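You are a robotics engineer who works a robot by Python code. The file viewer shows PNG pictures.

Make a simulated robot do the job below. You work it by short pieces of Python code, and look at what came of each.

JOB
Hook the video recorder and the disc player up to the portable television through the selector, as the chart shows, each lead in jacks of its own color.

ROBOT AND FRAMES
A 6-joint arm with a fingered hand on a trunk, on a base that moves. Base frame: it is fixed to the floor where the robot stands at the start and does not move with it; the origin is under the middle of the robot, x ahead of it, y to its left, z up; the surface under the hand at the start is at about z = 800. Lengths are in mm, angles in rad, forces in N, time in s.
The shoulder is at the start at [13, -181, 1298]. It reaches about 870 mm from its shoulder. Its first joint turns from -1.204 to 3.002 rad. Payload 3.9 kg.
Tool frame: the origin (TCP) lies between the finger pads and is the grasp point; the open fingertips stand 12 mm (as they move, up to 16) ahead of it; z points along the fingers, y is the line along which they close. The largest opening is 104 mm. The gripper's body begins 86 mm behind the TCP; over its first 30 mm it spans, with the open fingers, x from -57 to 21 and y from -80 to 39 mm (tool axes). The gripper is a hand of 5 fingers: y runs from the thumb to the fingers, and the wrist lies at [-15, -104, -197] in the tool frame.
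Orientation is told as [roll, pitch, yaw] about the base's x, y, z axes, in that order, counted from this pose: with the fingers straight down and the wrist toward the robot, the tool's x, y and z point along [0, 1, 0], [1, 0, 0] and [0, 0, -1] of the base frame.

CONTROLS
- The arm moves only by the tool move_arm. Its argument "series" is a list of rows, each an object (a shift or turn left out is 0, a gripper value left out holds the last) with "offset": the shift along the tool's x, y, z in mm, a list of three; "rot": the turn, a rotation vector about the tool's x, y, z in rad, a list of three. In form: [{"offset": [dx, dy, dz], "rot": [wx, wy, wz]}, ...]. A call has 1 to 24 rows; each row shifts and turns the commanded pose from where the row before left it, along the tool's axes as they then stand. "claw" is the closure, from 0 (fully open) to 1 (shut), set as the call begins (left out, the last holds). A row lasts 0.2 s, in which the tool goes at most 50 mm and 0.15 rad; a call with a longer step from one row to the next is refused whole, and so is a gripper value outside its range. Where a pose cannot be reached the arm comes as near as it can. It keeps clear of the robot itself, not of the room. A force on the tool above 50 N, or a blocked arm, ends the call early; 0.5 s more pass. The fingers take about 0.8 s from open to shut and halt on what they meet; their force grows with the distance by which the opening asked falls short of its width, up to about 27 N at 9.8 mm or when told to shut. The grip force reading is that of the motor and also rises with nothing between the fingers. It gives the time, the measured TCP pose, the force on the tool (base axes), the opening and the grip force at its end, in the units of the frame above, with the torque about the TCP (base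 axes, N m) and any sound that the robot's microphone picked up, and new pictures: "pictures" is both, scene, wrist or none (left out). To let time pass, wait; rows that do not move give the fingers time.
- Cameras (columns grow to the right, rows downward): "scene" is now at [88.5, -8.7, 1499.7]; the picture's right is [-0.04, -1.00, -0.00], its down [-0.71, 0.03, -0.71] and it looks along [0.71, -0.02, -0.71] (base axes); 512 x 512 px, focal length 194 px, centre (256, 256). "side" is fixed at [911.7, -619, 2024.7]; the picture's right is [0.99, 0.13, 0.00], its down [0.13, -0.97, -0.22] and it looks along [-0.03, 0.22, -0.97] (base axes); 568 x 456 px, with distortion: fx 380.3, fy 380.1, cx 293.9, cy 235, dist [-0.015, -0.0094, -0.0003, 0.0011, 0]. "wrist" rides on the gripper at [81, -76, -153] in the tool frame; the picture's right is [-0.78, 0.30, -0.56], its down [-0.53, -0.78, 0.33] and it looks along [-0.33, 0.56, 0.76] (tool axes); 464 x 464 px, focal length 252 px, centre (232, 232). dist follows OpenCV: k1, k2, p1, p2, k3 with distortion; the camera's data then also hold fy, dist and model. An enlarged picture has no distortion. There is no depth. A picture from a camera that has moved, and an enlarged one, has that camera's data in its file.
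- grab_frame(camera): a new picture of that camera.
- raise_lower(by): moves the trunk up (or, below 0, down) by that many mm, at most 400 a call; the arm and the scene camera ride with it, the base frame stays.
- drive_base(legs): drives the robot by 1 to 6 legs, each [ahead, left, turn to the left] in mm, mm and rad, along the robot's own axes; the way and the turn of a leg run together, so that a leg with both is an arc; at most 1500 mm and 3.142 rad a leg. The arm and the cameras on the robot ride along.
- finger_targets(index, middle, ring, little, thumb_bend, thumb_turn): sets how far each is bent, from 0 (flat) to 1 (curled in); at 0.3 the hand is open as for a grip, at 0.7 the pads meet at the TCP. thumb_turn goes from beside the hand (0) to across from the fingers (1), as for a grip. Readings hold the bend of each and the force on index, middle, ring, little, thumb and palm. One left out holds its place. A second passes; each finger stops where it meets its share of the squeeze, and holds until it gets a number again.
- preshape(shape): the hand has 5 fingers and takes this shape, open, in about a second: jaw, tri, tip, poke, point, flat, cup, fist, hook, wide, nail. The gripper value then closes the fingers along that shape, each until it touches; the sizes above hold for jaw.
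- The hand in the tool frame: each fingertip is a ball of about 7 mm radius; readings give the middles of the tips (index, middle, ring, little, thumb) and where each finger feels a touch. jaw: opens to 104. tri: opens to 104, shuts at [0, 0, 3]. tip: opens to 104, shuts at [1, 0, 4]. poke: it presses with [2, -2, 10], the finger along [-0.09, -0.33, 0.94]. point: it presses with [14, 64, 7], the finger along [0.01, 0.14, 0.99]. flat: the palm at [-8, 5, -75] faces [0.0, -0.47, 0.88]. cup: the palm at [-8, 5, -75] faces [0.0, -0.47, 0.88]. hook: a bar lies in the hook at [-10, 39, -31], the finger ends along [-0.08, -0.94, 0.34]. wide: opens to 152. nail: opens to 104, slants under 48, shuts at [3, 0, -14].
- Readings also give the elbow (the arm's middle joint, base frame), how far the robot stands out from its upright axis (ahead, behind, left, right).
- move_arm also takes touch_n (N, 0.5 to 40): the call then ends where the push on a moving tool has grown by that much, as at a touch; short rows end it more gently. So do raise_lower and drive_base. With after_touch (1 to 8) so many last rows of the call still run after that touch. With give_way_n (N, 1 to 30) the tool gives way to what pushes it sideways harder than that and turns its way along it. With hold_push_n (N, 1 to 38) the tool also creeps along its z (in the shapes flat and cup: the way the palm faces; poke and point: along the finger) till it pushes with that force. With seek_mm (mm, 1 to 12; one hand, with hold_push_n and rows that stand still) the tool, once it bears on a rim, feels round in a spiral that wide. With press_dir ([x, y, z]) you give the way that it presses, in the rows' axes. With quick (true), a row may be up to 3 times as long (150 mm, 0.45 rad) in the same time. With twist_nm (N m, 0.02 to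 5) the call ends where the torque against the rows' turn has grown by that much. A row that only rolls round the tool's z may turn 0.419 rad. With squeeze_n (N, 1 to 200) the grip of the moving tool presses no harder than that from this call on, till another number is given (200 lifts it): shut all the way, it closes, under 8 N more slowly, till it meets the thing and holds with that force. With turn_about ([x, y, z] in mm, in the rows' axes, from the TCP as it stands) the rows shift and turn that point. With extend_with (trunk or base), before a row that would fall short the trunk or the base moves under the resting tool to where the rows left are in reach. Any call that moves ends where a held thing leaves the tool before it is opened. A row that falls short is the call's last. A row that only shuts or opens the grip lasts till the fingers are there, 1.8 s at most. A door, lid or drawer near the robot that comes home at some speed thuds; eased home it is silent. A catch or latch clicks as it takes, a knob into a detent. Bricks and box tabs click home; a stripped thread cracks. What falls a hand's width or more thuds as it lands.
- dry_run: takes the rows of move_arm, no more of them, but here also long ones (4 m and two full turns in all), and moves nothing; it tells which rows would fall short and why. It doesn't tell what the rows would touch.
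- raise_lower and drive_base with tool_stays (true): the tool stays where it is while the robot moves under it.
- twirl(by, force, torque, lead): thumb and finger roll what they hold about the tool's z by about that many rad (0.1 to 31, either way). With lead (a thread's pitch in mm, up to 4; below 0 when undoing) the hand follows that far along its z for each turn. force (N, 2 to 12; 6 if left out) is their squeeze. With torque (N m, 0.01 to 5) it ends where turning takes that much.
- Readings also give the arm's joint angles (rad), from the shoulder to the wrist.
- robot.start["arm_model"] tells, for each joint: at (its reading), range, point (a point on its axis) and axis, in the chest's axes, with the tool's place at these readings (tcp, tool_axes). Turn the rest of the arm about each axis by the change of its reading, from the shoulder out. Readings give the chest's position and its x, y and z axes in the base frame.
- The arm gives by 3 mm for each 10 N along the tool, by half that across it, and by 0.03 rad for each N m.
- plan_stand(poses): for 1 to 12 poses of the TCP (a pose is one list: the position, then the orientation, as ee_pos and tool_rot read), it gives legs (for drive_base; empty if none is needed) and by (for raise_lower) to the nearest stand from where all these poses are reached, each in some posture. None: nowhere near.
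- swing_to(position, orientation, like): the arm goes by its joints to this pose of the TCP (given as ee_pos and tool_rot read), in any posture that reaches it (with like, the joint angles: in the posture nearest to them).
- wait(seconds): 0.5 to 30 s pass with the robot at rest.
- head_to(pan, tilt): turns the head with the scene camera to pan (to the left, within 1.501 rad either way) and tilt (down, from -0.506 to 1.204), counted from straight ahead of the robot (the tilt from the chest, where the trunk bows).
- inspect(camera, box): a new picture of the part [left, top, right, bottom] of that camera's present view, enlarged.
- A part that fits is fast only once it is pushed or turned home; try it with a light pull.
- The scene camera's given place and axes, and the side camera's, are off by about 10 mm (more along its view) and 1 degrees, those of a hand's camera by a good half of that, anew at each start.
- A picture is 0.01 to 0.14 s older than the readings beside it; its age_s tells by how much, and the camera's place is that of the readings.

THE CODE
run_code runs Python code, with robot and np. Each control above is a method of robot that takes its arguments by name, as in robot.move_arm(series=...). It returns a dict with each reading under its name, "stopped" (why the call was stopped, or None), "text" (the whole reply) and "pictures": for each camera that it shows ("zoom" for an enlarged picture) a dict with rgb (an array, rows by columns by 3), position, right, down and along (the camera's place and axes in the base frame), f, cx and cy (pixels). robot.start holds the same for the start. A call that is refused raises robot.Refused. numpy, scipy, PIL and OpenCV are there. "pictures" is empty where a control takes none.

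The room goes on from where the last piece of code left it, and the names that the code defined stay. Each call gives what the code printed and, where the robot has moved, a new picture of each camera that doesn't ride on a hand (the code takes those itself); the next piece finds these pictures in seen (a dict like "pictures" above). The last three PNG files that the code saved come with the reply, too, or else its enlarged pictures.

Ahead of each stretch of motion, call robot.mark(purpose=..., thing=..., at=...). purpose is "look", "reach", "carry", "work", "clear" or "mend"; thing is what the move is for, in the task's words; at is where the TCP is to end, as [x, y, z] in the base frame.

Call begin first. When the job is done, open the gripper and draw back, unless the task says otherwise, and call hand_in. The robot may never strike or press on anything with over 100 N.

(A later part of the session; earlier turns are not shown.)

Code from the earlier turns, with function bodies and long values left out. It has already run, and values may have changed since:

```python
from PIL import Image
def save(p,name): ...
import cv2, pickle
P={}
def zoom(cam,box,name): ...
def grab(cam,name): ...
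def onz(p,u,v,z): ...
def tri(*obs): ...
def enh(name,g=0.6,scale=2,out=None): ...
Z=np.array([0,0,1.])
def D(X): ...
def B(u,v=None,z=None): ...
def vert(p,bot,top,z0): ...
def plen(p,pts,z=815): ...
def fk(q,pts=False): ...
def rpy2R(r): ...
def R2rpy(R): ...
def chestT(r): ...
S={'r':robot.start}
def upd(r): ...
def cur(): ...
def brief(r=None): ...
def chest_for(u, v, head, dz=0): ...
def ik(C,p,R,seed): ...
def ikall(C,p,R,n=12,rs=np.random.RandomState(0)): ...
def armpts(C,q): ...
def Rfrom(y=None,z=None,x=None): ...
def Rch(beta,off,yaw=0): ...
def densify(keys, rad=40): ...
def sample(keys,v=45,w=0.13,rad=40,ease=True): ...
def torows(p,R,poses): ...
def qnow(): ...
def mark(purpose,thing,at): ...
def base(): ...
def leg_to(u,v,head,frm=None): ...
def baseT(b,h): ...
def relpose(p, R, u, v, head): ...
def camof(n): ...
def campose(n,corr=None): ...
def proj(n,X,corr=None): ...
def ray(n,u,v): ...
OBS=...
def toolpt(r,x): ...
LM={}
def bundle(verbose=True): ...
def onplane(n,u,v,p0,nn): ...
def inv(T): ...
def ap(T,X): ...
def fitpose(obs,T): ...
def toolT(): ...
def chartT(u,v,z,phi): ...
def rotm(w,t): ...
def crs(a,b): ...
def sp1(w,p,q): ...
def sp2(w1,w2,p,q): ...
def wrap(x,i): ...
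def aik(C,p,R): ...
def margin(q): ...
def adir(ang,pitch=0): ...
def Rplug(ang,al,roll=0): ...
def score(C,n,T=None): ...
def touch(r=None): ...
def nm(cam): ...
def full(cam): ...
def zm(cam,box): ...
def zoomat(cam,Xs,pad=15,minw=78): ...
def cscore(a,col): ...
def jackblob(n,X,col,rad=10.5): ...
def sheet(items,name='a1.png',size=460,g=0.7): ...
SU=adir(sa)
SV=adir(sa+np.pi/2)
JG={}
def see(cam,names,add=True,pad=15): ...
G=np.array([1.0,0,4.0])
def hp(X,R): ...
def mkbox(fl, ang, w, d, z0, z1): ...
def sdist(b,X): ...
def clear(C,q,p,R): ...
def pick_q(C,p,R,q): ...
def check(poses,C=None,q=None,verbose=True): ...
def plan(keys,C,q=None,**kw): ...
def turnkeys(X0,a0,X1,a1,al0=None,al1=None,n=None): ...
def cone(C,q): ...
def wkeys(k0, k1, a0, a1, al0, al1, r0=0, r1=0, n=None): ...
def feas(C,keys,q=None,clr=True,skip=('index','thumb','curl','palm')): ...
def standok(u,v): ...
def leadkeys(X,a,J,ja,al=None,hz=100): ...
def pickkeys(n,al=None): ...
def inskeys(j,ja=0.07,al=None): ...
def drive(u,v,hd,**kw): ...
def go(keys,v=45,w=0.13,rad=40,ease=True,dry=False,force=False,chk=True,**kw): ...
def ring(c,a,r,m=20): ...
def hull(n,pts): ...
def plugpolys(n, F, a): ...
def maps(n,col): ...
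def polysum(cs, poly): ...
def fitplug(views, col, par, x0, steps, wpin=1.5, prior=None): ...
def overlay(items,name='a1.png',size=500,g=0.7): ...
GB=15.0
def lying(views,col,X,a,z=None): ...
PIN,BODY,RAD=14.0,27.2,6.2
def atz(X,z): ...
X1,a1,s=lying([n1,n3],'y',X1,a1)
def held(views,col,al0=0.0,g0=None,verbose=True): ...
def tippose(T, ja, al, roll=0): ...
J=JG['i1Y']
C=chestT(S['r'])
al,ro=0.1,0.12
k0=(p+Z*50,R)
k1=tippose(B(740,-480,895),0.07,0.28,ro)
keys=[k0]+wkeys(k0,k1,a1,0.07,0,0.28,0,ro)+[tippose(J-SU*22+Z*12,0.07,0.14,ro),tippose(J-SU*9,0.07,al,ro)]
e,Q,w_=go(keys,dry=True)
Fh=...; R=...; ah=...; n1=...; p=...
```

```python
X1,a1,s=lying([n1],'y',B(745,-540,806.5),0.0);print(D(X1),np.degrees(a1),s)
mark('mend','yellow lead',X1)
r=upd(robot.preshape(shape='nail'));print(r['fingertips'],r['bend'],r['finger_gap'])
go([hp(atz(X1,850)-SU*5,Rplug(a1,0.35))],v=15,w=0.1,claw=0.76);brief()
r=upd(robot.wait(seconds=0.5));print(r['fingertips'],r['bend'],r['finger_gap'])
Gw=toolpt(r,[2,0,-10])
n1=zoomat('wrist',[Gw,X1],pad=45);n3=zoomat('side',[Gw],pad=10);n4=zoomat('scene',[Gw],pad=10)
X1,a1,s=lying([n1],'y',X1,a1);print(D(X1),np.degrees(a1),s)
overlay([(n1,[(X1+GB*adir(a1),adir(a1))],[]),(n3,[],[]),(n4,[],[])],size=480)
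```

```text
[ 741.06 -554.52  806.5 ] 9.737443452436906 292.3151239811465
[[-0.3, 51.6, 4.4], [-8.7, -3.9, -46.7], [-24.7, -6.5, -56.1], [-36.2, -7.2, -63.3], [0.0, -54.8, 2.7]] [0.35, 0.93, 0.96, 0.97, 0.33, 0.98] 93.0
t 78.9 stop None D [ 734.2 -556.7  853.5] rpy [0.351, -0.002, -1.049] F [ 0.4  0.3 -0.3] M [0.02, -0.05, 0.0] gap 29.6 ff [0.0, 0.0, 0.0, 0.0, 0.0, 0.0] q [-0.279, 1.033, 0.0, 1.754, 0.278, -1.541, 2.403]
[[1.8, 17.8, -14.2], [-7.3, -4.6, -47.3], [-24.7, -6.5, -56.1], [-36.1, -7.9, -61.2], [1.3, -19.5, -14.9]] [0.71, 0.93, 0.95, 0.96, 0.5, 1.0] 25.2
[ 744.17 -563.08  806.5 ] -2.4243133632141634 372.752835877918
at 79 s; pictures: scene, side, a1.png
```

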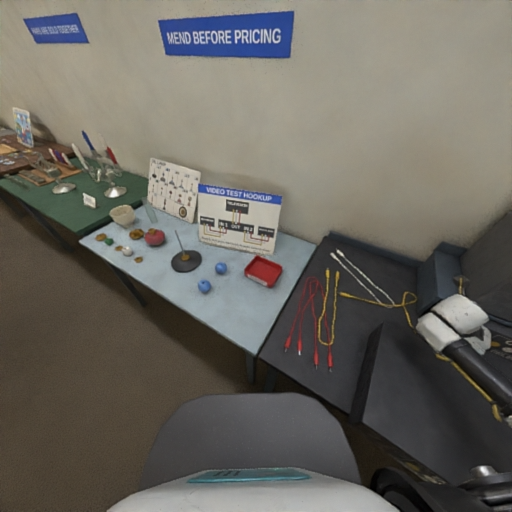

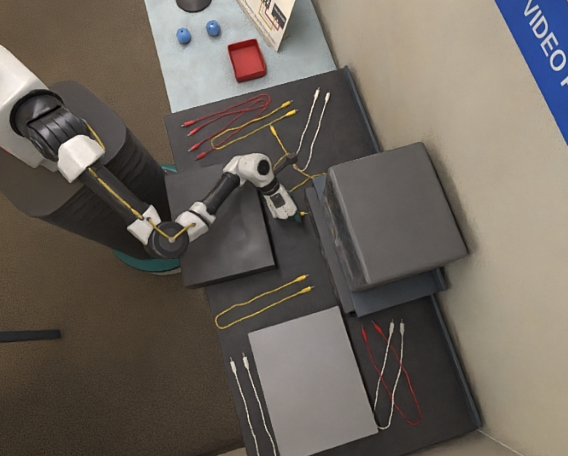

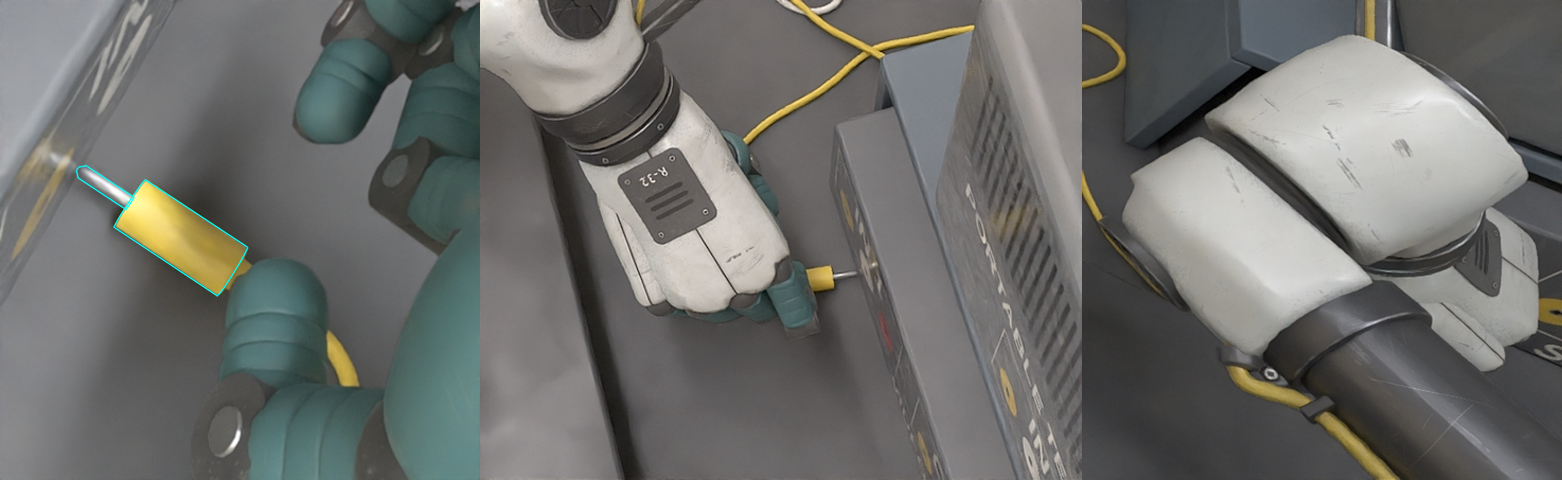

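```python
GN=np.array([1.8,-0.6,-14.0])
def hn(X,R): return np.array(X,float)-R@GN,R
Rg=Rplug(a1,0.35);Xg=X1-adir(a1)*1.0
go([hn(atz(Xg,835),Rg),hn(atz(Xg,820),Rg)],v=15,rad=5);brief()
r=go([hn(atz(Xg,803),Rg)],v=3,ease=False,touch_n=3);brief();print(touch(),r['fingertips'],'G',D(toolpt(r,GN)))
n0=zoomat('wrist',[X1],pad=45)
down=list(cur()[1].T@(-Z))
r=upd(robot.move_arm(series=[{}]*6,claw=1.0,hold_push_n=3,squeeze_n=5,press_dir=down));brief();print(touch(),r['fingertips'],'G',D(toolpt(r,GN)),r['finger_force'])
n1=zoomat('wrist',[X1],pad=45)
overlay([(n0,[],[]),(n1,[],[])])
```

```text
t 80.8 stop None D [ 745.7 -561.3  807.3] rpy [0.346, 0.004, -1.253] F [-0.1 -0.1  0.2] M [0.0, 0.0, -0.01] gap 24.5 ff [0.1, 0.0, 0.0, 0.1, 0.1, 0.1] q [-0.003, 0.759, 0.0, 1.47, 0.054, -1.599, 2.311]
STOPPED stopped in row 7: the force on the tool changed by as much as was aske
t 82.8 stop stopped in row 7: the force on the tool changed by as much as was asked; the commanded pose now lies on the row's line, as far along as the tool got D [ 747.2 -564.9  794.1] rpy [0.351, -0.004, -1.259] F [0.1 0.2 0.4] M [0.02, 0.01, 0.01] gap 25.6 ff [0.1, 0.1, 0.0, 0.1, 0.3, 0.1] q [0.016, 0.73, 0.0, 1.412, 0.016, -1.562, 2.309]
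[] [[3.0, 20.3, -13.9], [-8.7, -3.6, -46.6], [-24.7, -6.5, -56.1], [-36.1, -7.9, -61.2], [2.1, -21.1, -14.8]] G [ 744.13 -564.14  807.86]
t 85.5 stop None D [ 746.7 -563.9  793.8] rpy [0.353, -0.004, -1.259] F [-0.7  0.1  3.3] M [0.03, -0.03, -0.03] gap 7.4 ff [6.6, 0.0, 0.1, 0.0, 6.3, 0.0] q [0.017, 0.724, 0.0, 1.407, 0.01, -1.559, 2.307]
['touch: [[2.9, 4.5, -13.2], -, -, -, [1.3, -8.3, -13.3]]'] [[4.0, 9.4, -13.5], [-7.8, -3.1, -56.9], [-25.4, -5.4, -63.9], [-36.8, -6.0, -70.7], [2.7, -12.9, -15.8]] G [ 743.53 -563.07  807.56] 4.8
at 86 s; pictures: scene, side, a1.png
```

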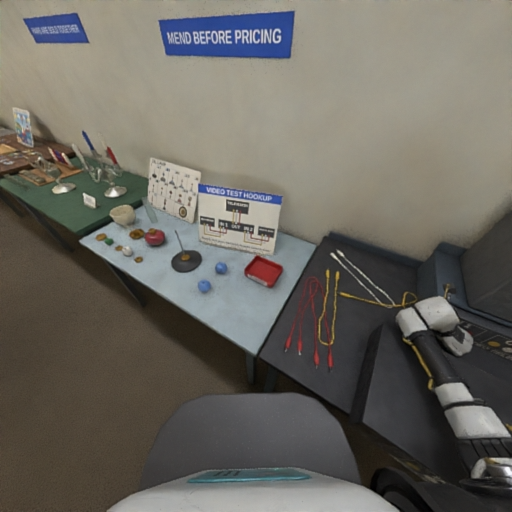

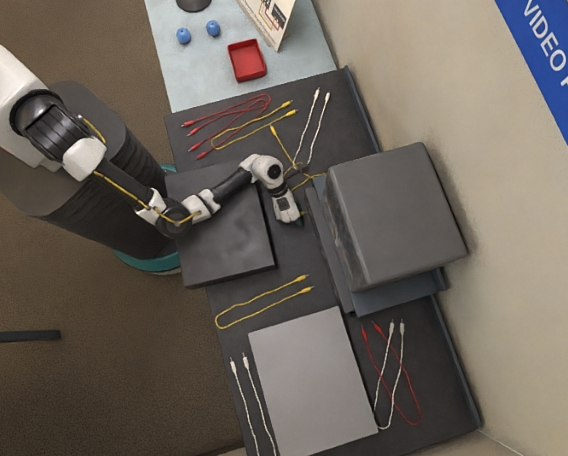

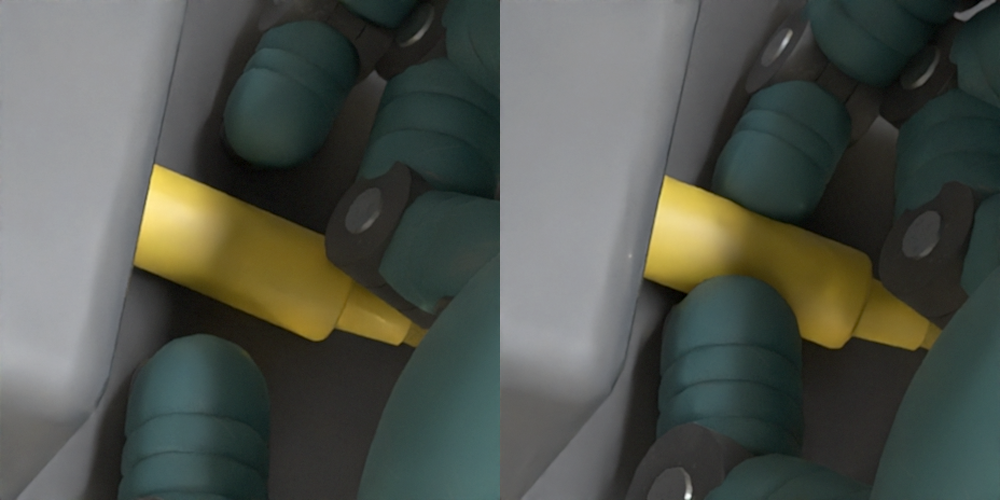

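```python
J=JG['i1Y']
mark('carry','yellow lead',hn(J-SU*GB,Rplug(0.07,0.35))[0])
p,R=cur()
r=go([(p+Z*16-SU*3,R),hn(J-SU*50,Rplug(0.07,0.35))],v=10,rad=8);brief();print(touch(),r['fingertips'])
def lookheld(col,al0,extra=[],cams=('wrist','scene','side'),use=('wrist',),size=480,J=None):
    global Fh,ah
    p,R=cur();Gw=p+R@GN;ns={c:zoomat(c,[Gw,Gw+R@np.array([np.cos(al0),0,np.sin(al0)])*29]+extra,pad=25 if c=='wrist' else 10) for c in cams}
    Fh,ah=held([ns[c] for c in use],col,al0,GN+[0,0,1])
    overlay([(ns[c],[(p+R@Fh,R@ah)],[proj(ns[c],x) for x in extra]) for c in cams],size=size);return ns
ns=lookheld('y',0.35,[J])
```

```text
t 88.0 stop None D [ 725.6 -544.8  823.3] rpy [0.349, 0.0, -1.147] F [ 0.9 -0.5  0.2] M [0.01, 0.0, 0.01] gap 7.0 ff [4.8, 0.0, 0.0, 0.1, 4.8, 0.0] q [-0.143, 0.829, 0.0, 1.663, 0.11, -1.618, 2.34]
['touch: [[3.2, 3.7, -13.5], -, -, -, [1.9, -7.4, -13.9]]'] [[4.0, 9.4, -13.5], [-7.8, -3.1, -56.9], [-25.4, -5.4, -63.9], [-36.8, -6.0, -70.7], [2.9, -12.9, -15.6]]
held: front [ 14.3  -1.4 -10.3] tip [28.2 -2.9 -8.6] alpha 6.7 yaw -6.2 score 314
at 88 s; pictures: scene, side, a1.png
```

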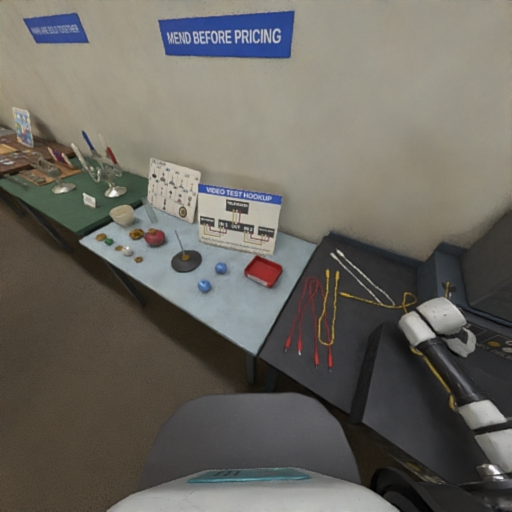

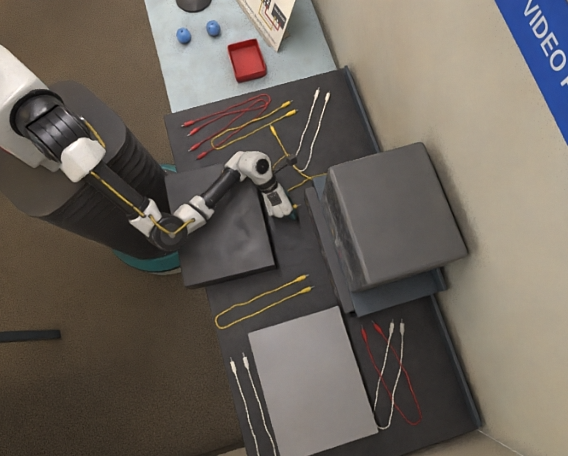

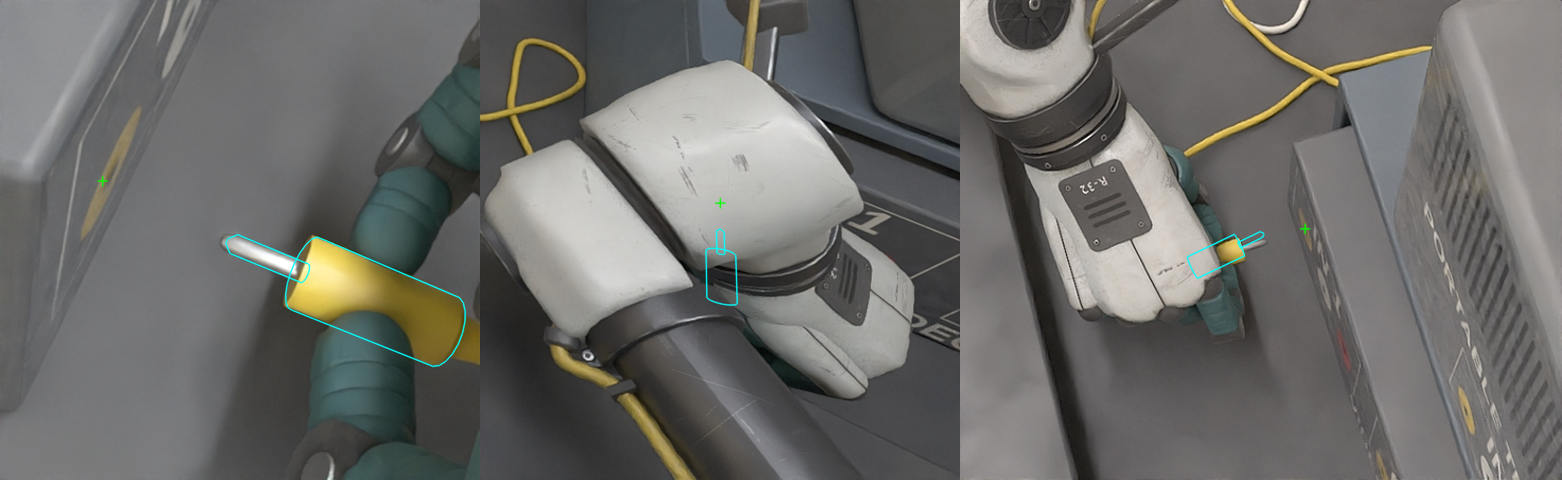

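```python
b=jackblob(ns['wrist'],J,'y');print(b[0],proj(ns['wrist'],J));OBS['i1Y'].append((ns['wrist'],*b[0]))
OBS['selTL'].append((ns['wrist'],*(np.array([14,175])*464/480)))
OBS['selTL'].pop()
bundle()
for n in JG:
    if n in LM and len(OBS.get(n,[]))>1: print(n,D(LM[n]).round(1),tri(*OBS[n])[1],end='; ')
print()
nw=zoomat('wrist',[toolpt(S['r'],[20,0,-10])],pad=10);nd=zoomat('side',[toolpt(S['r'],[20,0,-10])],pad=5)
Fh,ah=held([nw,nd],'y',0.25,GN+[0,0,1]);p,R=cur()
overlay([(n,[(p+R@Fh,R@ah)],[]) for n in (nw,nd)],size=700)
```

```text
[107.16 166.85] [ 99.18 175.01]
rms 0.61
scene [-0.75 -4.28 -2.42] [-0.24 -0.05 -0.91]
side [4.75 2.16 1.81] [-0.16  0.13 -0.08]
wrist [-5.27  0.05  4.83] [0.27 0.2  0.11]
i1Y [ 770.  -542.   837.9] [0.3, 0.1, 0.3]; i1R [ 775.1 -610.8  836.3] [0.0, 0.0]; oY [ 779.8 -678.3  838.1] [0.1, 0.1]; oR [ 784.2 -745.7  838.4] [0.1, 0.1]; i2Y [ 789.  -813.2  838. ] [0.0, 0.0]; i2W [ 791.4 -847.   838. ] [0.1, 0.1]; i2R [ 793.9 -880.7  837.6] [0.0, 0.0]; tvY [ 811.6 -679.4  951. ] [0.3, 0.3]; tvR [ 815.8 -747.9  953.7] [0.1, 0.1]; 
held: front [12.8  0.2 -4.9] tip [26.1  0.2 -0.5] alpha 18.3 yaw -0.0 score 212
at 88 s; pictures: a1.png
```

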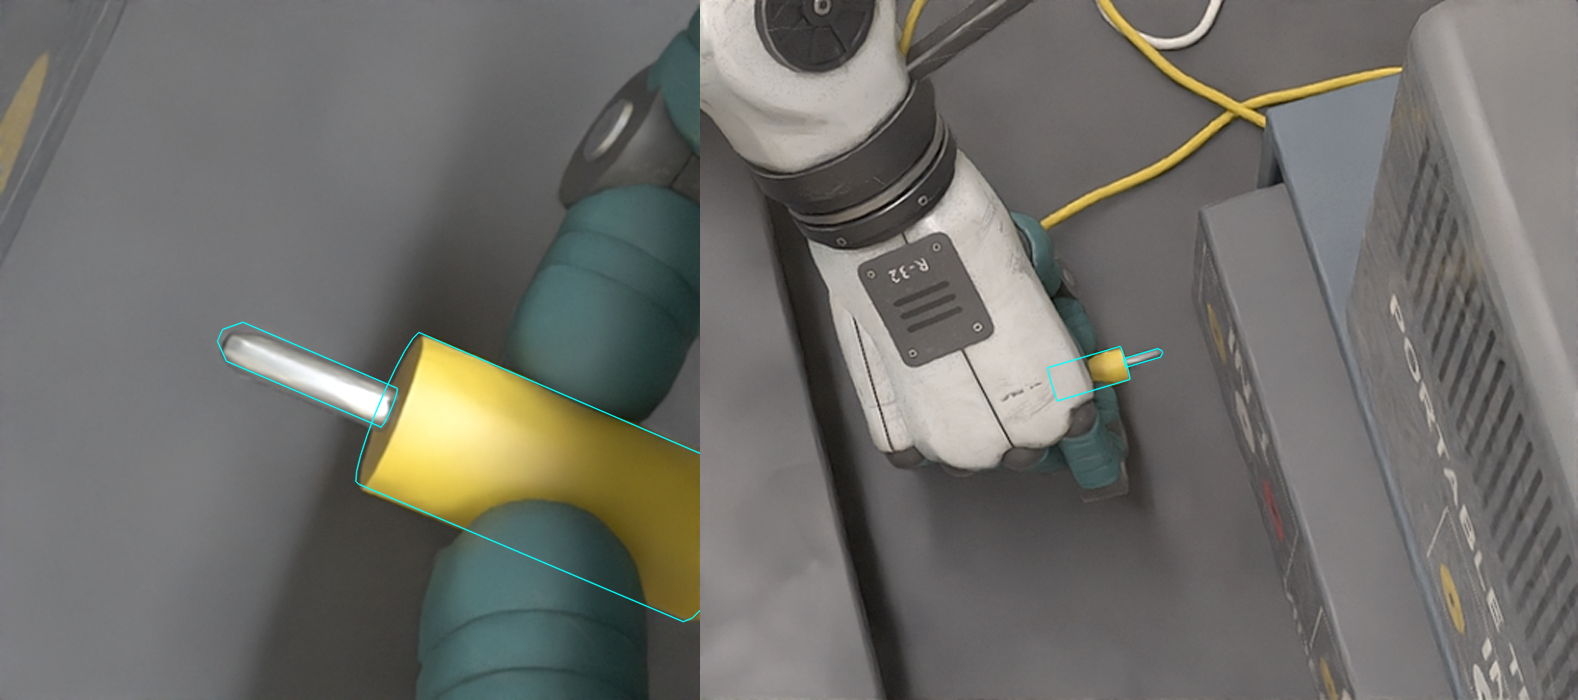

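```python
J=LM['i1Y'].copy()
def tipw(): 
    p,R=cur();return p+R@(Fh+PIN*ah)
def rel(T,J,ja=0.07): d=T-J;return np.array([d@adir(ja),d@adir(ja+np.pi/2),d[2]])
print('tip rel',rel(tipw(),J),'axis',rel(cur()[1]@ah,0))
p,R=cur()
go([(p+(J-SU*4-tipw()),R)],v=8);brief();print('tip rel',rel(tipw(),J),touch())
nw=zoomat('wrist',[toolpt(S['r'],[20,0,-10])],pad=10);nd=zoomat('side',[J],pad=5)
Fh,ah=held([nw,nd],'y',0.3,Fh-GB*ah);p,R=cur();print('tip rel',rel(tipw(),J))
overlay([(n,[(p+R@Fh,R@ah)],[proj(n,J)]) for n in (nw,nd)],size=600)
```

```text
tip rel [-20.17   0.18  -5.2 ] axis [1.   0.   0.03]
t 89.3 stop None D [ 741.7 -545.7  827.2] rpy [0.349, 0.0, -1.147] F [-0.1  1.2 -0.2] M [0.03, 0.01, 0.02] gap 7.0 ff [4.9, 0.0, 0.0, 0.0, 4.8, 0.1] q [-0.073, 0.812, 0.0, 1.602, 0.093, -1.609, 2.286]
tip rel [-4.11 -1.91 -1.3 ] ['touch: [[2.5, 3.7, -13.0], -, -, -, [2.5, -6.7, -13.8]]']
held: front [12.4 -1.5 -3.8] tip [25.9 -2.3 -0.1] alpha 15.0 yaw -3.0 score 212
tip rel [-4.16  0.55 -1.69]
at 89 s; pictures: scene, side, a1.png
```

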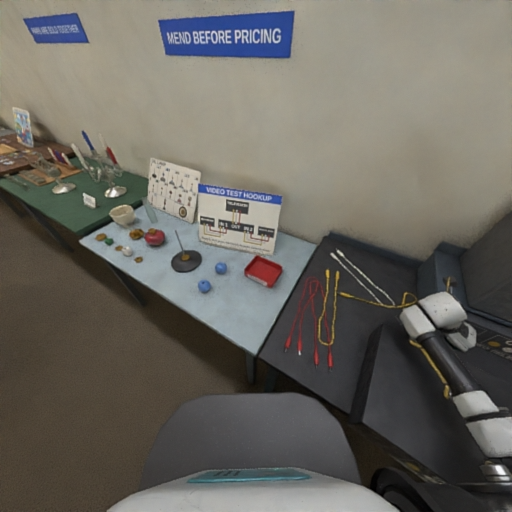

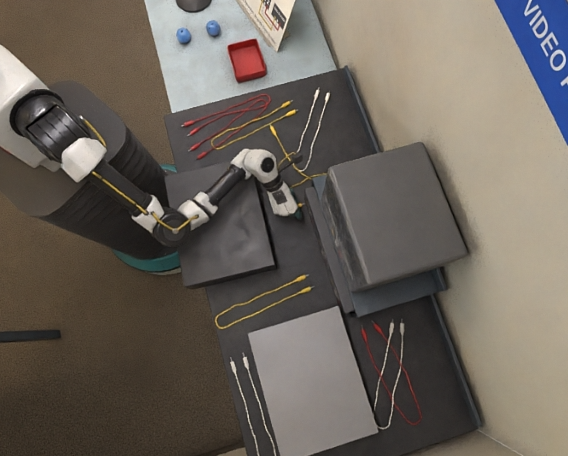

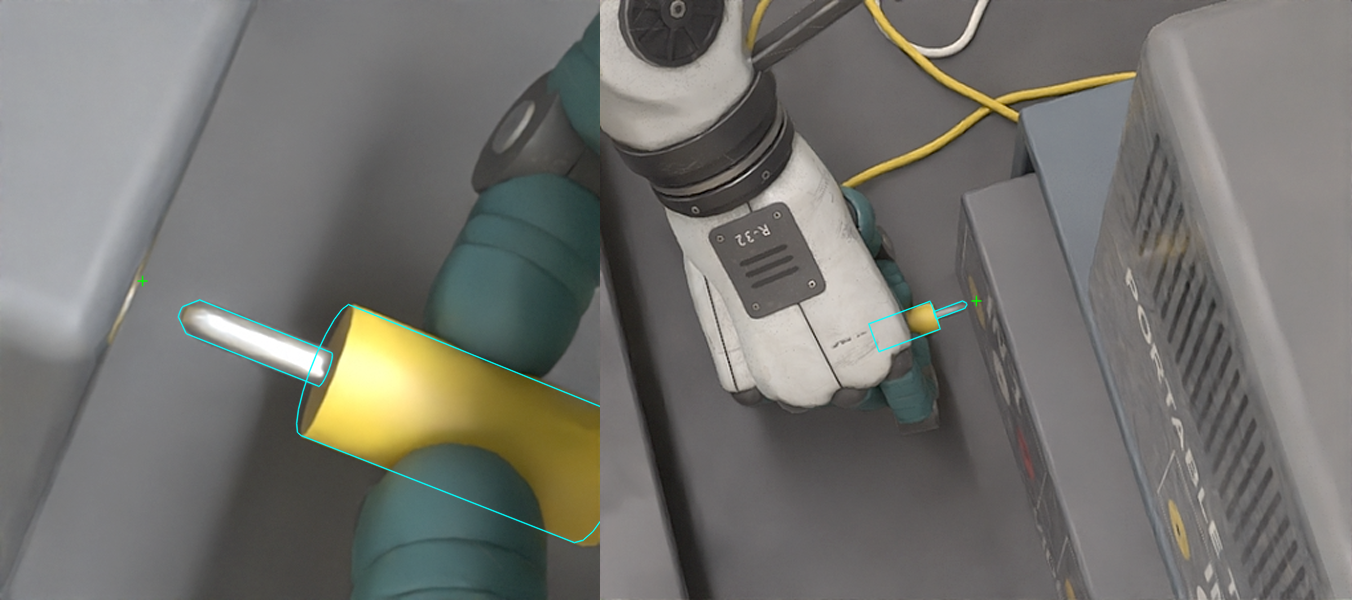

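```python
def shift(d,n=1,**kw):
    R=cur()[1];r=upd(robot.move_arm(series=[{'offset':[float(x) for x in R.T@np.array(d,float)/n]}]*n,**kw))
    if r['stopped']: print('STOPPED',r['stopped'][:75])
    return r
mark('work','yellow lead',cur()[0]+SU*19)
p_before=cur()[0]
r=shift(SU*20+Z*0.5,10,touch_n=4);brief();print('moved',rel(cur()[0],p_before),touch());print(r['text'][-200:])
nw=zoomat('wrist',[toolpt(S['r'],[20,0,-10])],pad=10);nd=zoomat('side',[J],pad=5)
overlay([(n,[],[]) for n in (nw,nd)],size=500)
```

```text
STOPPED stopped in row 7: the force on the tool changed by as much as was asked; th
t 91.2 stop stopped in row 7: the force on the tool changed by as much as was asked; the commanded pose now lies on the row's line, as far along as the tool got D [ 752.5 -544.4  828.1] rpy [0.352, 0.001, -1.146] F [ 0.4 -0.7  0.2] M [-0.02, 0.04, -0.05] gap 7.0 ff [5.0, 0.0, 0.0, 0.0, 4.6, 0.0] q [-0.023, 0.789, 0.0, 1.553, 0.07, -1.599, 2.25]
moved [10.81  0.6   0.9 ] ['touch: [[2.5, 4.9, -11.9], -, -, -, [1.8, -6.9, -13.9]]']
9, 0.0242, 0.9995]]
head pan, tilt: [-0.037, 0.775]
stopped in row 7: the force on the tool changed by as much as was asked; the commanded pose now lies on the row's line, as far along as the tool got
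at 91 s; pictures: scene, side, a1.png
```

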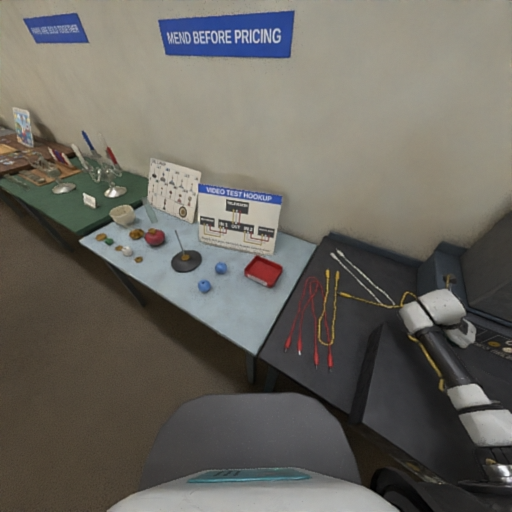

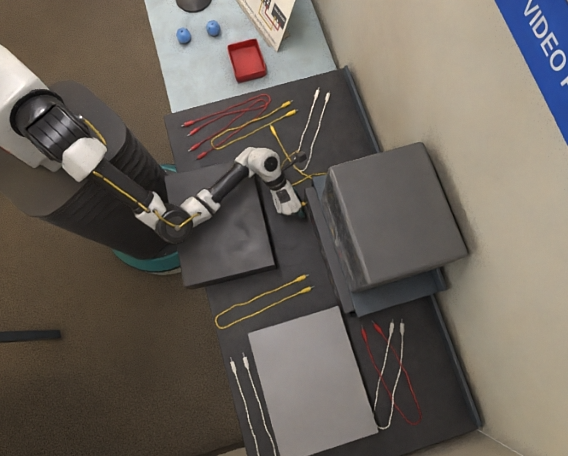

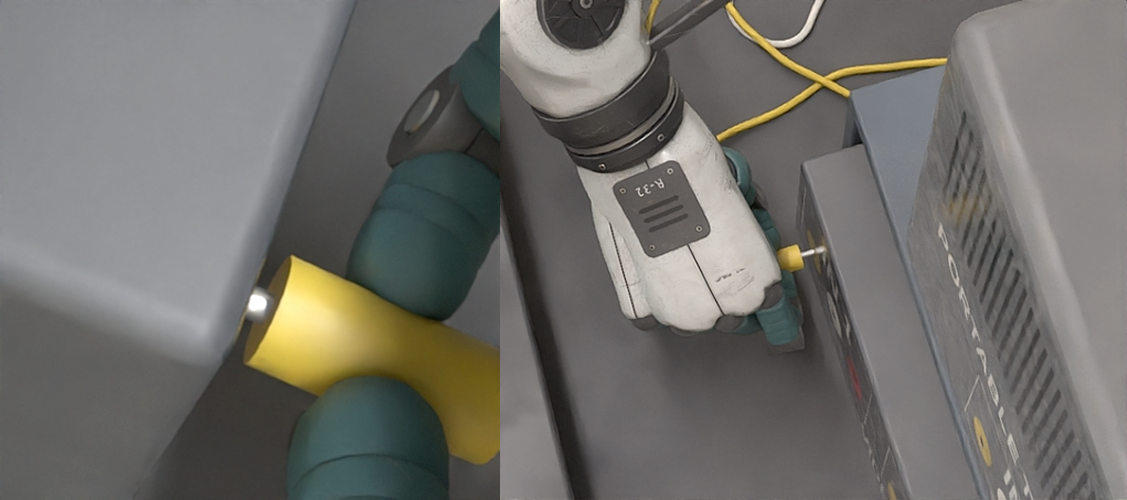

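```python
Fh0,ah0=Fh.copy(),ah.copy()
Fh,ah=held([nw,nd],'y',0.3,Fh-GB*ah);p,R=cur();print('tip rel',rel(tipw(),J),'front rel',rel(p+R@Fh,J))
def crop(n,X,half,size=600,g=0.7):
    c=proj(n,X);a=(np.asarray(P[n]['rgb']).astype('float32')/255)**g*255;k=size/(2*half)
    M=np.array([[k,0,size/2-k*(c[0]-0.5)-0.5],[0,k,size/2-k*(c[1]-0.5)-0.5]]);return cv2.warpAffine(a,M,(size,size),flags=cv2.INTER_CUBIC).clip(0,255).astype('uint8')
nd2=zoomat('side',[J+SV*15],pad=5);nd3=zoomat('side',[J-SV*15],pad=5)
Image.fromarray(np.hstack([crop(n,J,50,450) for n in (nd,nd2,nd3)])).save('a1.png')
```

```text
held: front [13.5 -1.  -4.2] tip [27.  -0.6 -0.5] alpha 15.1 yaw 1.8 score 124
tip rel [ 7.51 -0.51  0.03] front rel [-6.42 -0.07 -1.21]
at 91 s; pictures: a1.png
```

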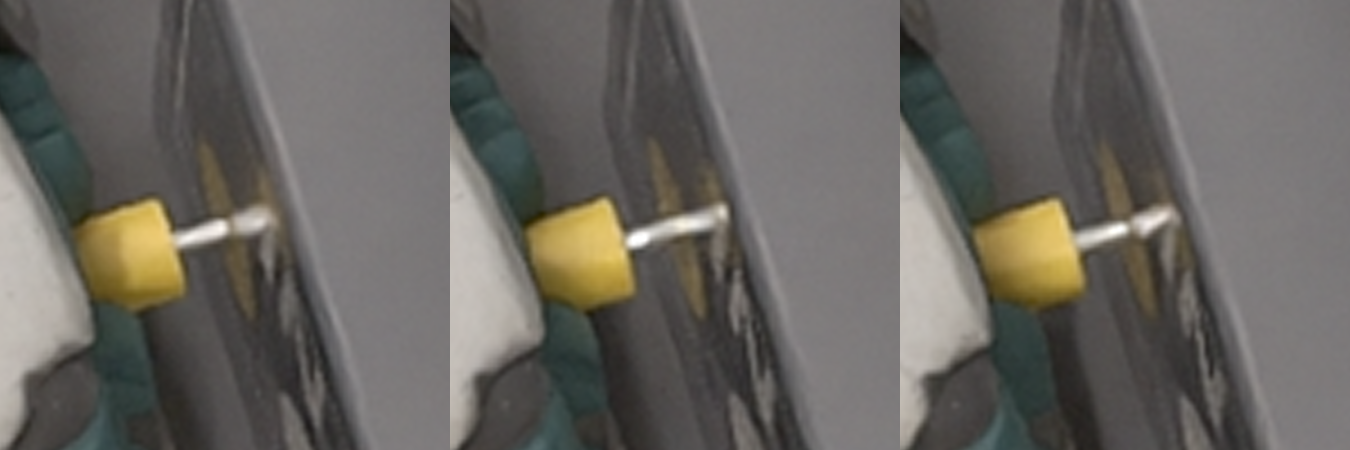

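```python
p_before=cur()[0]
r=shift(SU*10,6,touch_n=14,squeeze_n=20,claw=1.0);brief();print('moved',rel(cur()[0],p_before),touch());print(r['text'][-330:])
nw=zoomat('wrist',[toolpt(S['r'],[20,0,-10])],pad=10);nd=zoomat('side',[J],pad=5)
Image.fromarray(np.hstack([crop(nw,toolpt(S['r'],[10,0,-10]),200,450),crop(nd,J,70,450)])).save('a1.png')
```

```text
t 92.8 stop None D [ 756.5 -544.2  829.8] rpy [0.348, 0.002, -1.15] F [-12.9  -1.3   1.1] M [0.06, -0.16, -0.04] gap 6.3 ff [19.6, 0.0, 0.0, 0.0, 18.7, 0.0] q [0.012, 0.773, 0.0, 1.515, 0.054, -1.59, 2.225]
moved [ 3.99 -0.16  1.7 ] ['touch: [[2.8, 5.1, -12.8], -, -, -, [1.1, -7.6, -15.2]]']
ut the tool's z of: [1.222, -1.396]
trunk travel left (down, up): [-350.0, 107.0]
robot x, y, heading: [178.3, -198.2, 0.978]
stands out: [382.0, 308.0, 294.0, 670.0]
chest position: [170.2, -219.7, 1246.7]
chest axes: [[0.5546, 0.8316, -0.0298], [-0.8319, 0.555, 0.0027], [0.0188, 0.0233, 0.9996]]
head pan, tilt: [-0.037, 0.775]
at 93 s; pictures: scene, side, a1.png
```

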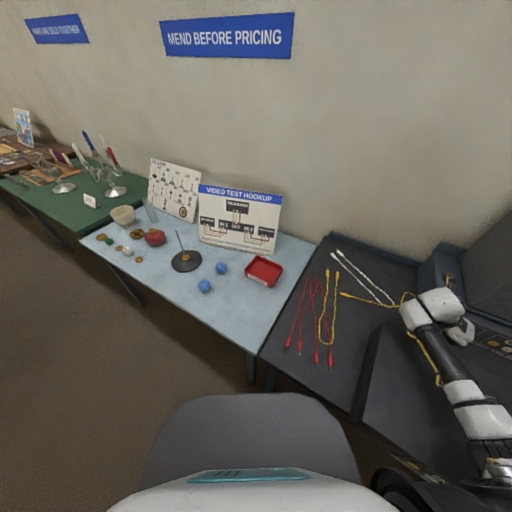

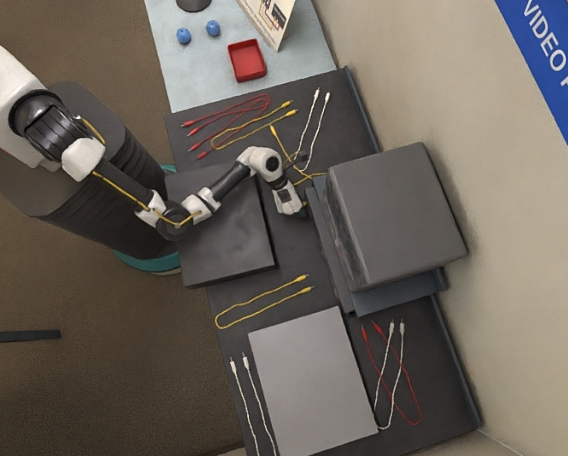

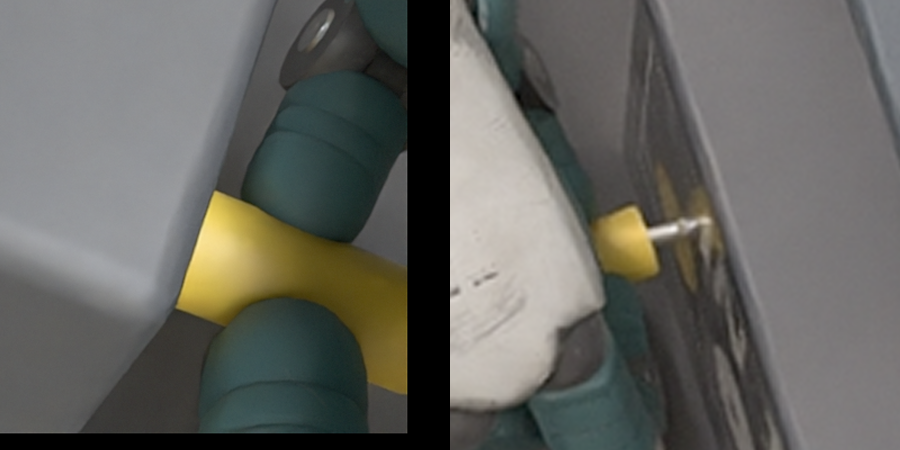

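```python
def snd(r=None):
    t=(r or S['r'])['text'];return [l for l in t.split('\n') if any(w in l.lower() for w in ('sound','click','heard','thud','microphone'))]
def F3(r=None,ja=0.07): return rel(np.array((r or S['r'])['force']),0,ja).round(1)
crops=[]
for i in range(2):
    r=shift(SU*2.5,2,squeeze_n=27,claw=1.0);print(F3(),rel(cur()[0],p_before),r['finger forces'],touch(),snd())
    nd=zoomat('side',[J],pad=5);crops.append(crop(nd,J,70,450))
    if -F3()[0]<10: break
nw=zoomat('wrist',[toolpt(S['r'],[10,0,-10])],pad=10)
Image.fromarray(np.hstack(crops+[crop(nw,toolpt(S['r'],[10,0,-10]),230,450)])).save('a1.png')
```

```text
[-17.2   1.3   2.4] [ 4.96 -0.92  0.1 ] [24.6, 0.0, 0.1, 0.0, 25.7, 0.0] ['touch: [[3.2, 4.3, -12.5], -, -, -, [1.2, -7.2, -14.3]]'] []
[-20.3   3.    1.6] [ 6.29 -0.65  0.6 ] [24.8, 0.0, 0.1, 0.0, 27.6, 0.0] ['touch: [[3.4, 3.8, -12.5], -, -, -, [-0.2, -7.2, -14.5]]'] []
at 94 s; pictures: scene, side, a1.png
```

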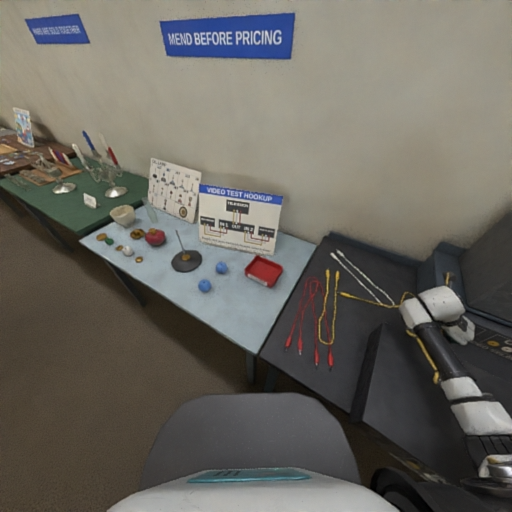

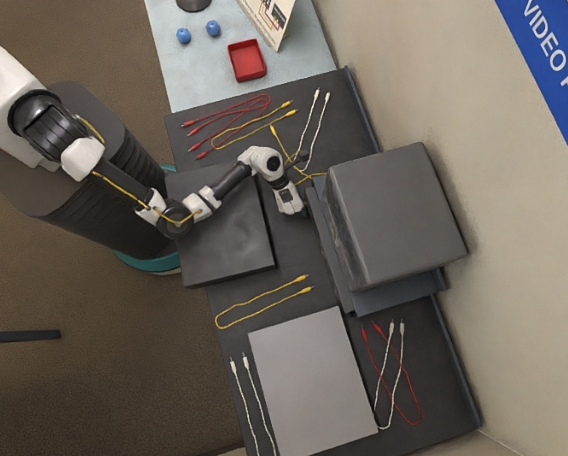

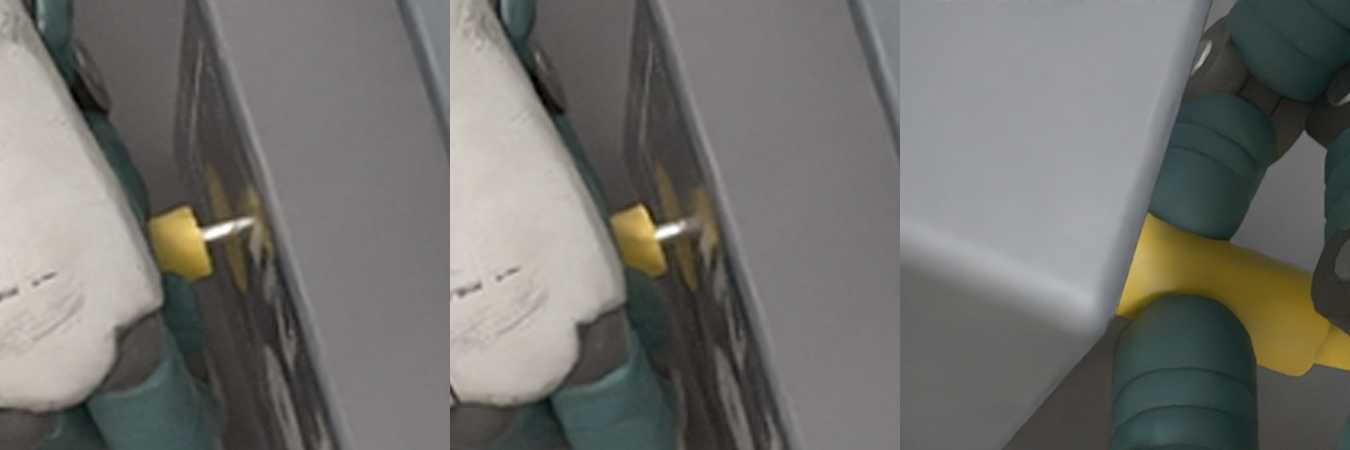

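```python
crops=[]
for d in (9,3,2,2):
    r=shift(-SU*d,3 if d>4 else 2);print(d,F3(),rel(cur()[0],p_before),r['finger forces'],snd())
    nd=zoomat('side',[J],pad=5);crops.append(crop(nd,J,70,350))
    if F3()[0]>3: break
Image.fromarray(np.hstack(crops)).save('a1.png')
```

```text
9 [-3.3 -1.4  1.7] [ 5.63 -0.9   0.  ] [26.2, 0.0, 0.1, 0.1, 24.6, 0.0] []
3 [ 1.9 -1.9 -0.3] [4.63 0.54 0.3 ] [25.4, 0.0, 0.0, 0.1, 22.6, 0.0] []
2 [ 3.1 -1.5 -1. ] [2.8  0.38 0.7 ] [25.1, 0.0, 0.0, 0.0, 23.0, 0.0] []
at 97 s; pictures: scene, side, a1.png
```

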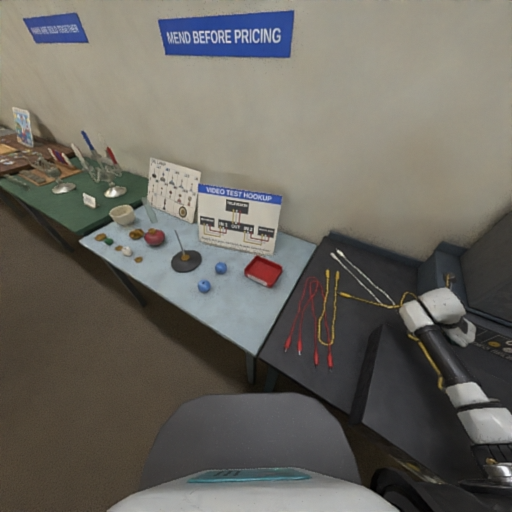

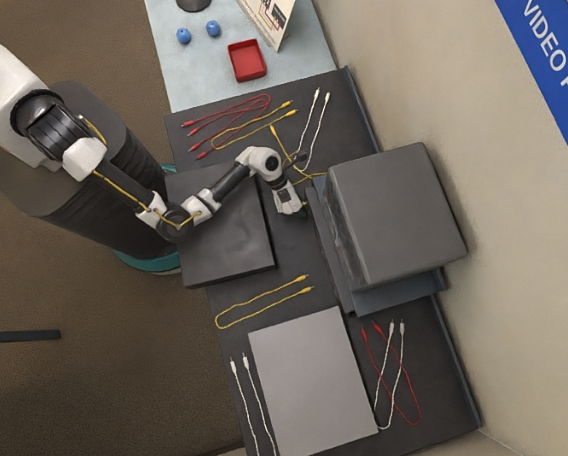

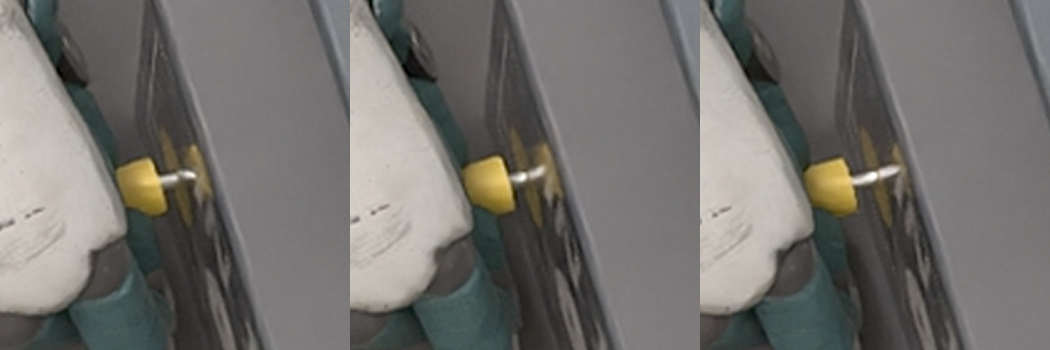

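```python
nw=zoomat('wrist',[toolpt(S['r'],[3,0,-12])],pad=10);nd=zoomat('side',[J],pad=5)
Fh,ah=held([nw,nd],'y',0.3,Fh-GB*ah);p,R=cur();print('tip rel',rel(tipw(),J),'front rel',rel(p+R@Fh,J),'axis',rel(R@ah,0))
Fh,ah=held([nw],'y',0.3,GN+[0,0,1]);print('axis',rel(R@ah,0))
overlay([(n,[(p+R@Fh,R@ah)],[proj(n,J)]) for n in (nw,)],size=700)
print(touch(),S['r']['fingertips'],'pinch rel',rel(toolpt(S['r'],[2,-1.5,-13.4]),J))
```

```text
held: front [11.  -1.1 -4.5] tip [24.1 -0.4  0.4] alpha 20.6 yaw 2.8 score 75
tip rel [ 7.9  -0.25 -1.21] front rel [-6.08  0.41 -1.08] axis [ 1.   -0.05 -0.01]
held: front [ 10.8  -4.4 -11.2] tip [ 24.6  -6.6 -11.9] alpha -2.6 yaw -8.7 score 221
axis [0.91 0.15 0.38]
['touch: [[3.6, 5.1, -12.0], -, -, -, [2.3, -7.4, -14.9]]'] [[4.0, 9.4, -13.5], [-8.5, -2.9, -58.1], [-24.8, -4.3, -64.5], [-36.0, -5.8, -71.2], [1.9, -11.0, -16.1]] pinch rel [-17.59   0.76   4.19]
at 97 s; pictures: a1.png
```

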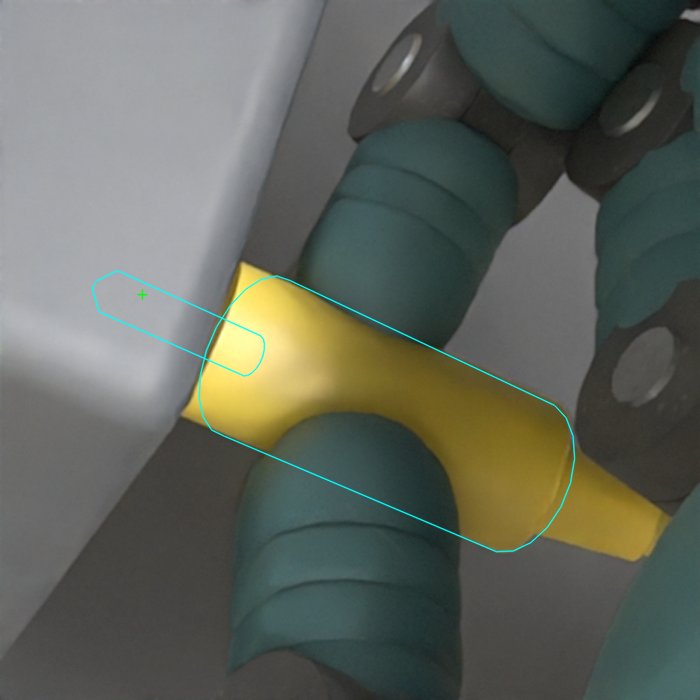

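```python
crops=[]
r=shift(SU*13+Z*0.7,8,give_way_n=1.0);print(F3(),rel(cur()[0],p_before),r['finger forces'],snd(),r['tool_rot'])
nd=zoomat('side',[J],pad=5);crops.append(crop(nd,J,70,450))
nw=zoomat('wrist',[toolpt(S['r'],[3,0,-12])],pad=10)
Image.fromarray(np.hstack(crops+[crop(nw,toolpt(S['r'],[3,0,-12]),230,450)])).save('a1.png')
```

```text
[-9.2 -0.2 -0.4] [10.28 -0.8   0.4 ] [24.9, 0.0, 0.0, 0.1, 23.7, 0.1] ['heard: snap'] [0.348, 0.002, -1.149]
at 99 s; pictures: scene, side, a1.png
```

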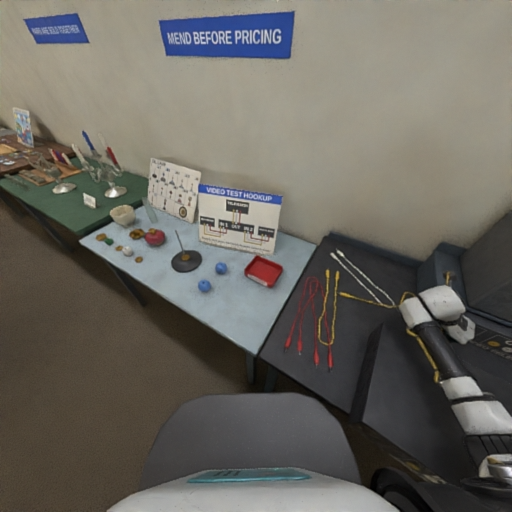

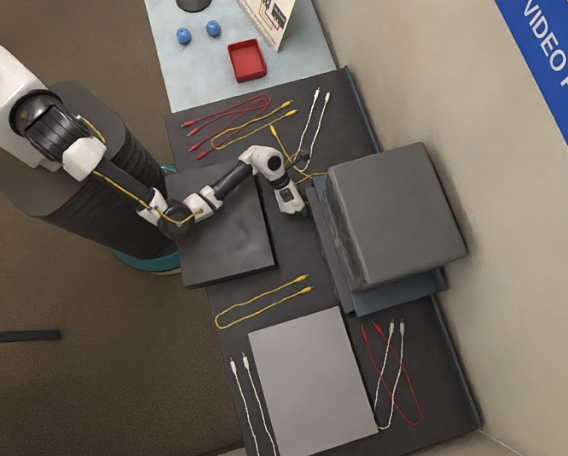

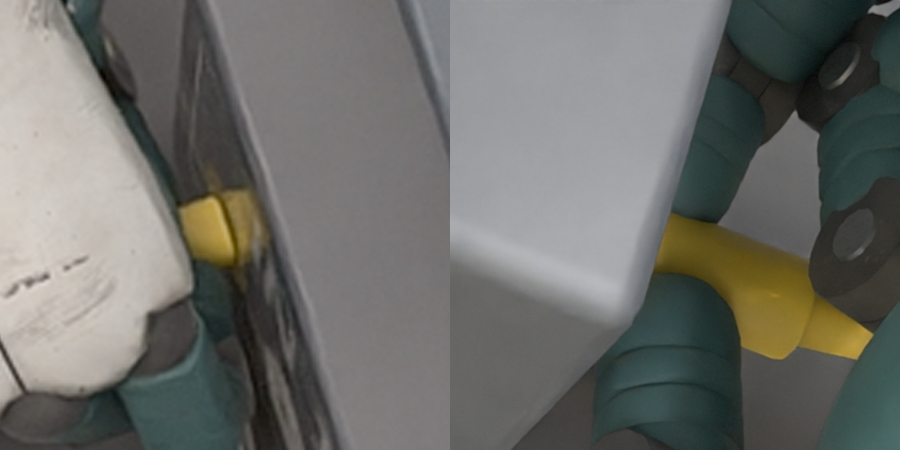

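```python
rhome=S['r'];print('pinch at home',D(toolpt(rhome,[2,-1.5,-13.4])),touch())
nk=zoomat('wrist',[toolpt(S['r'],[0,0,-35])],pad=75)
r=shift(-SU*8,4);print(F3(),rel(cur()[0],p_before),snd())
nd=zoomat('side',[J],pad=5)
Image.fromarray(np.hstack([crop(nd,J,70,600),crop(nk,proj.__call__ and toolpt(rhome,[0,0,-35]),232,600)])).save('a1.png')
cc=proj(nk,toolpt(rhome,[0,0,-35]))
```

```text
pinch at home [ 760.   -543.17  841.78] ['touch: [[4.0, 4.7, -11.9], -, -, -, [1.5, -7.1, -14.1]]']
[ 4.  -0.8 -3.4] [8.88 0.71 2.8 ] []
at 100 s; pictures: scene, side, a1.png
```

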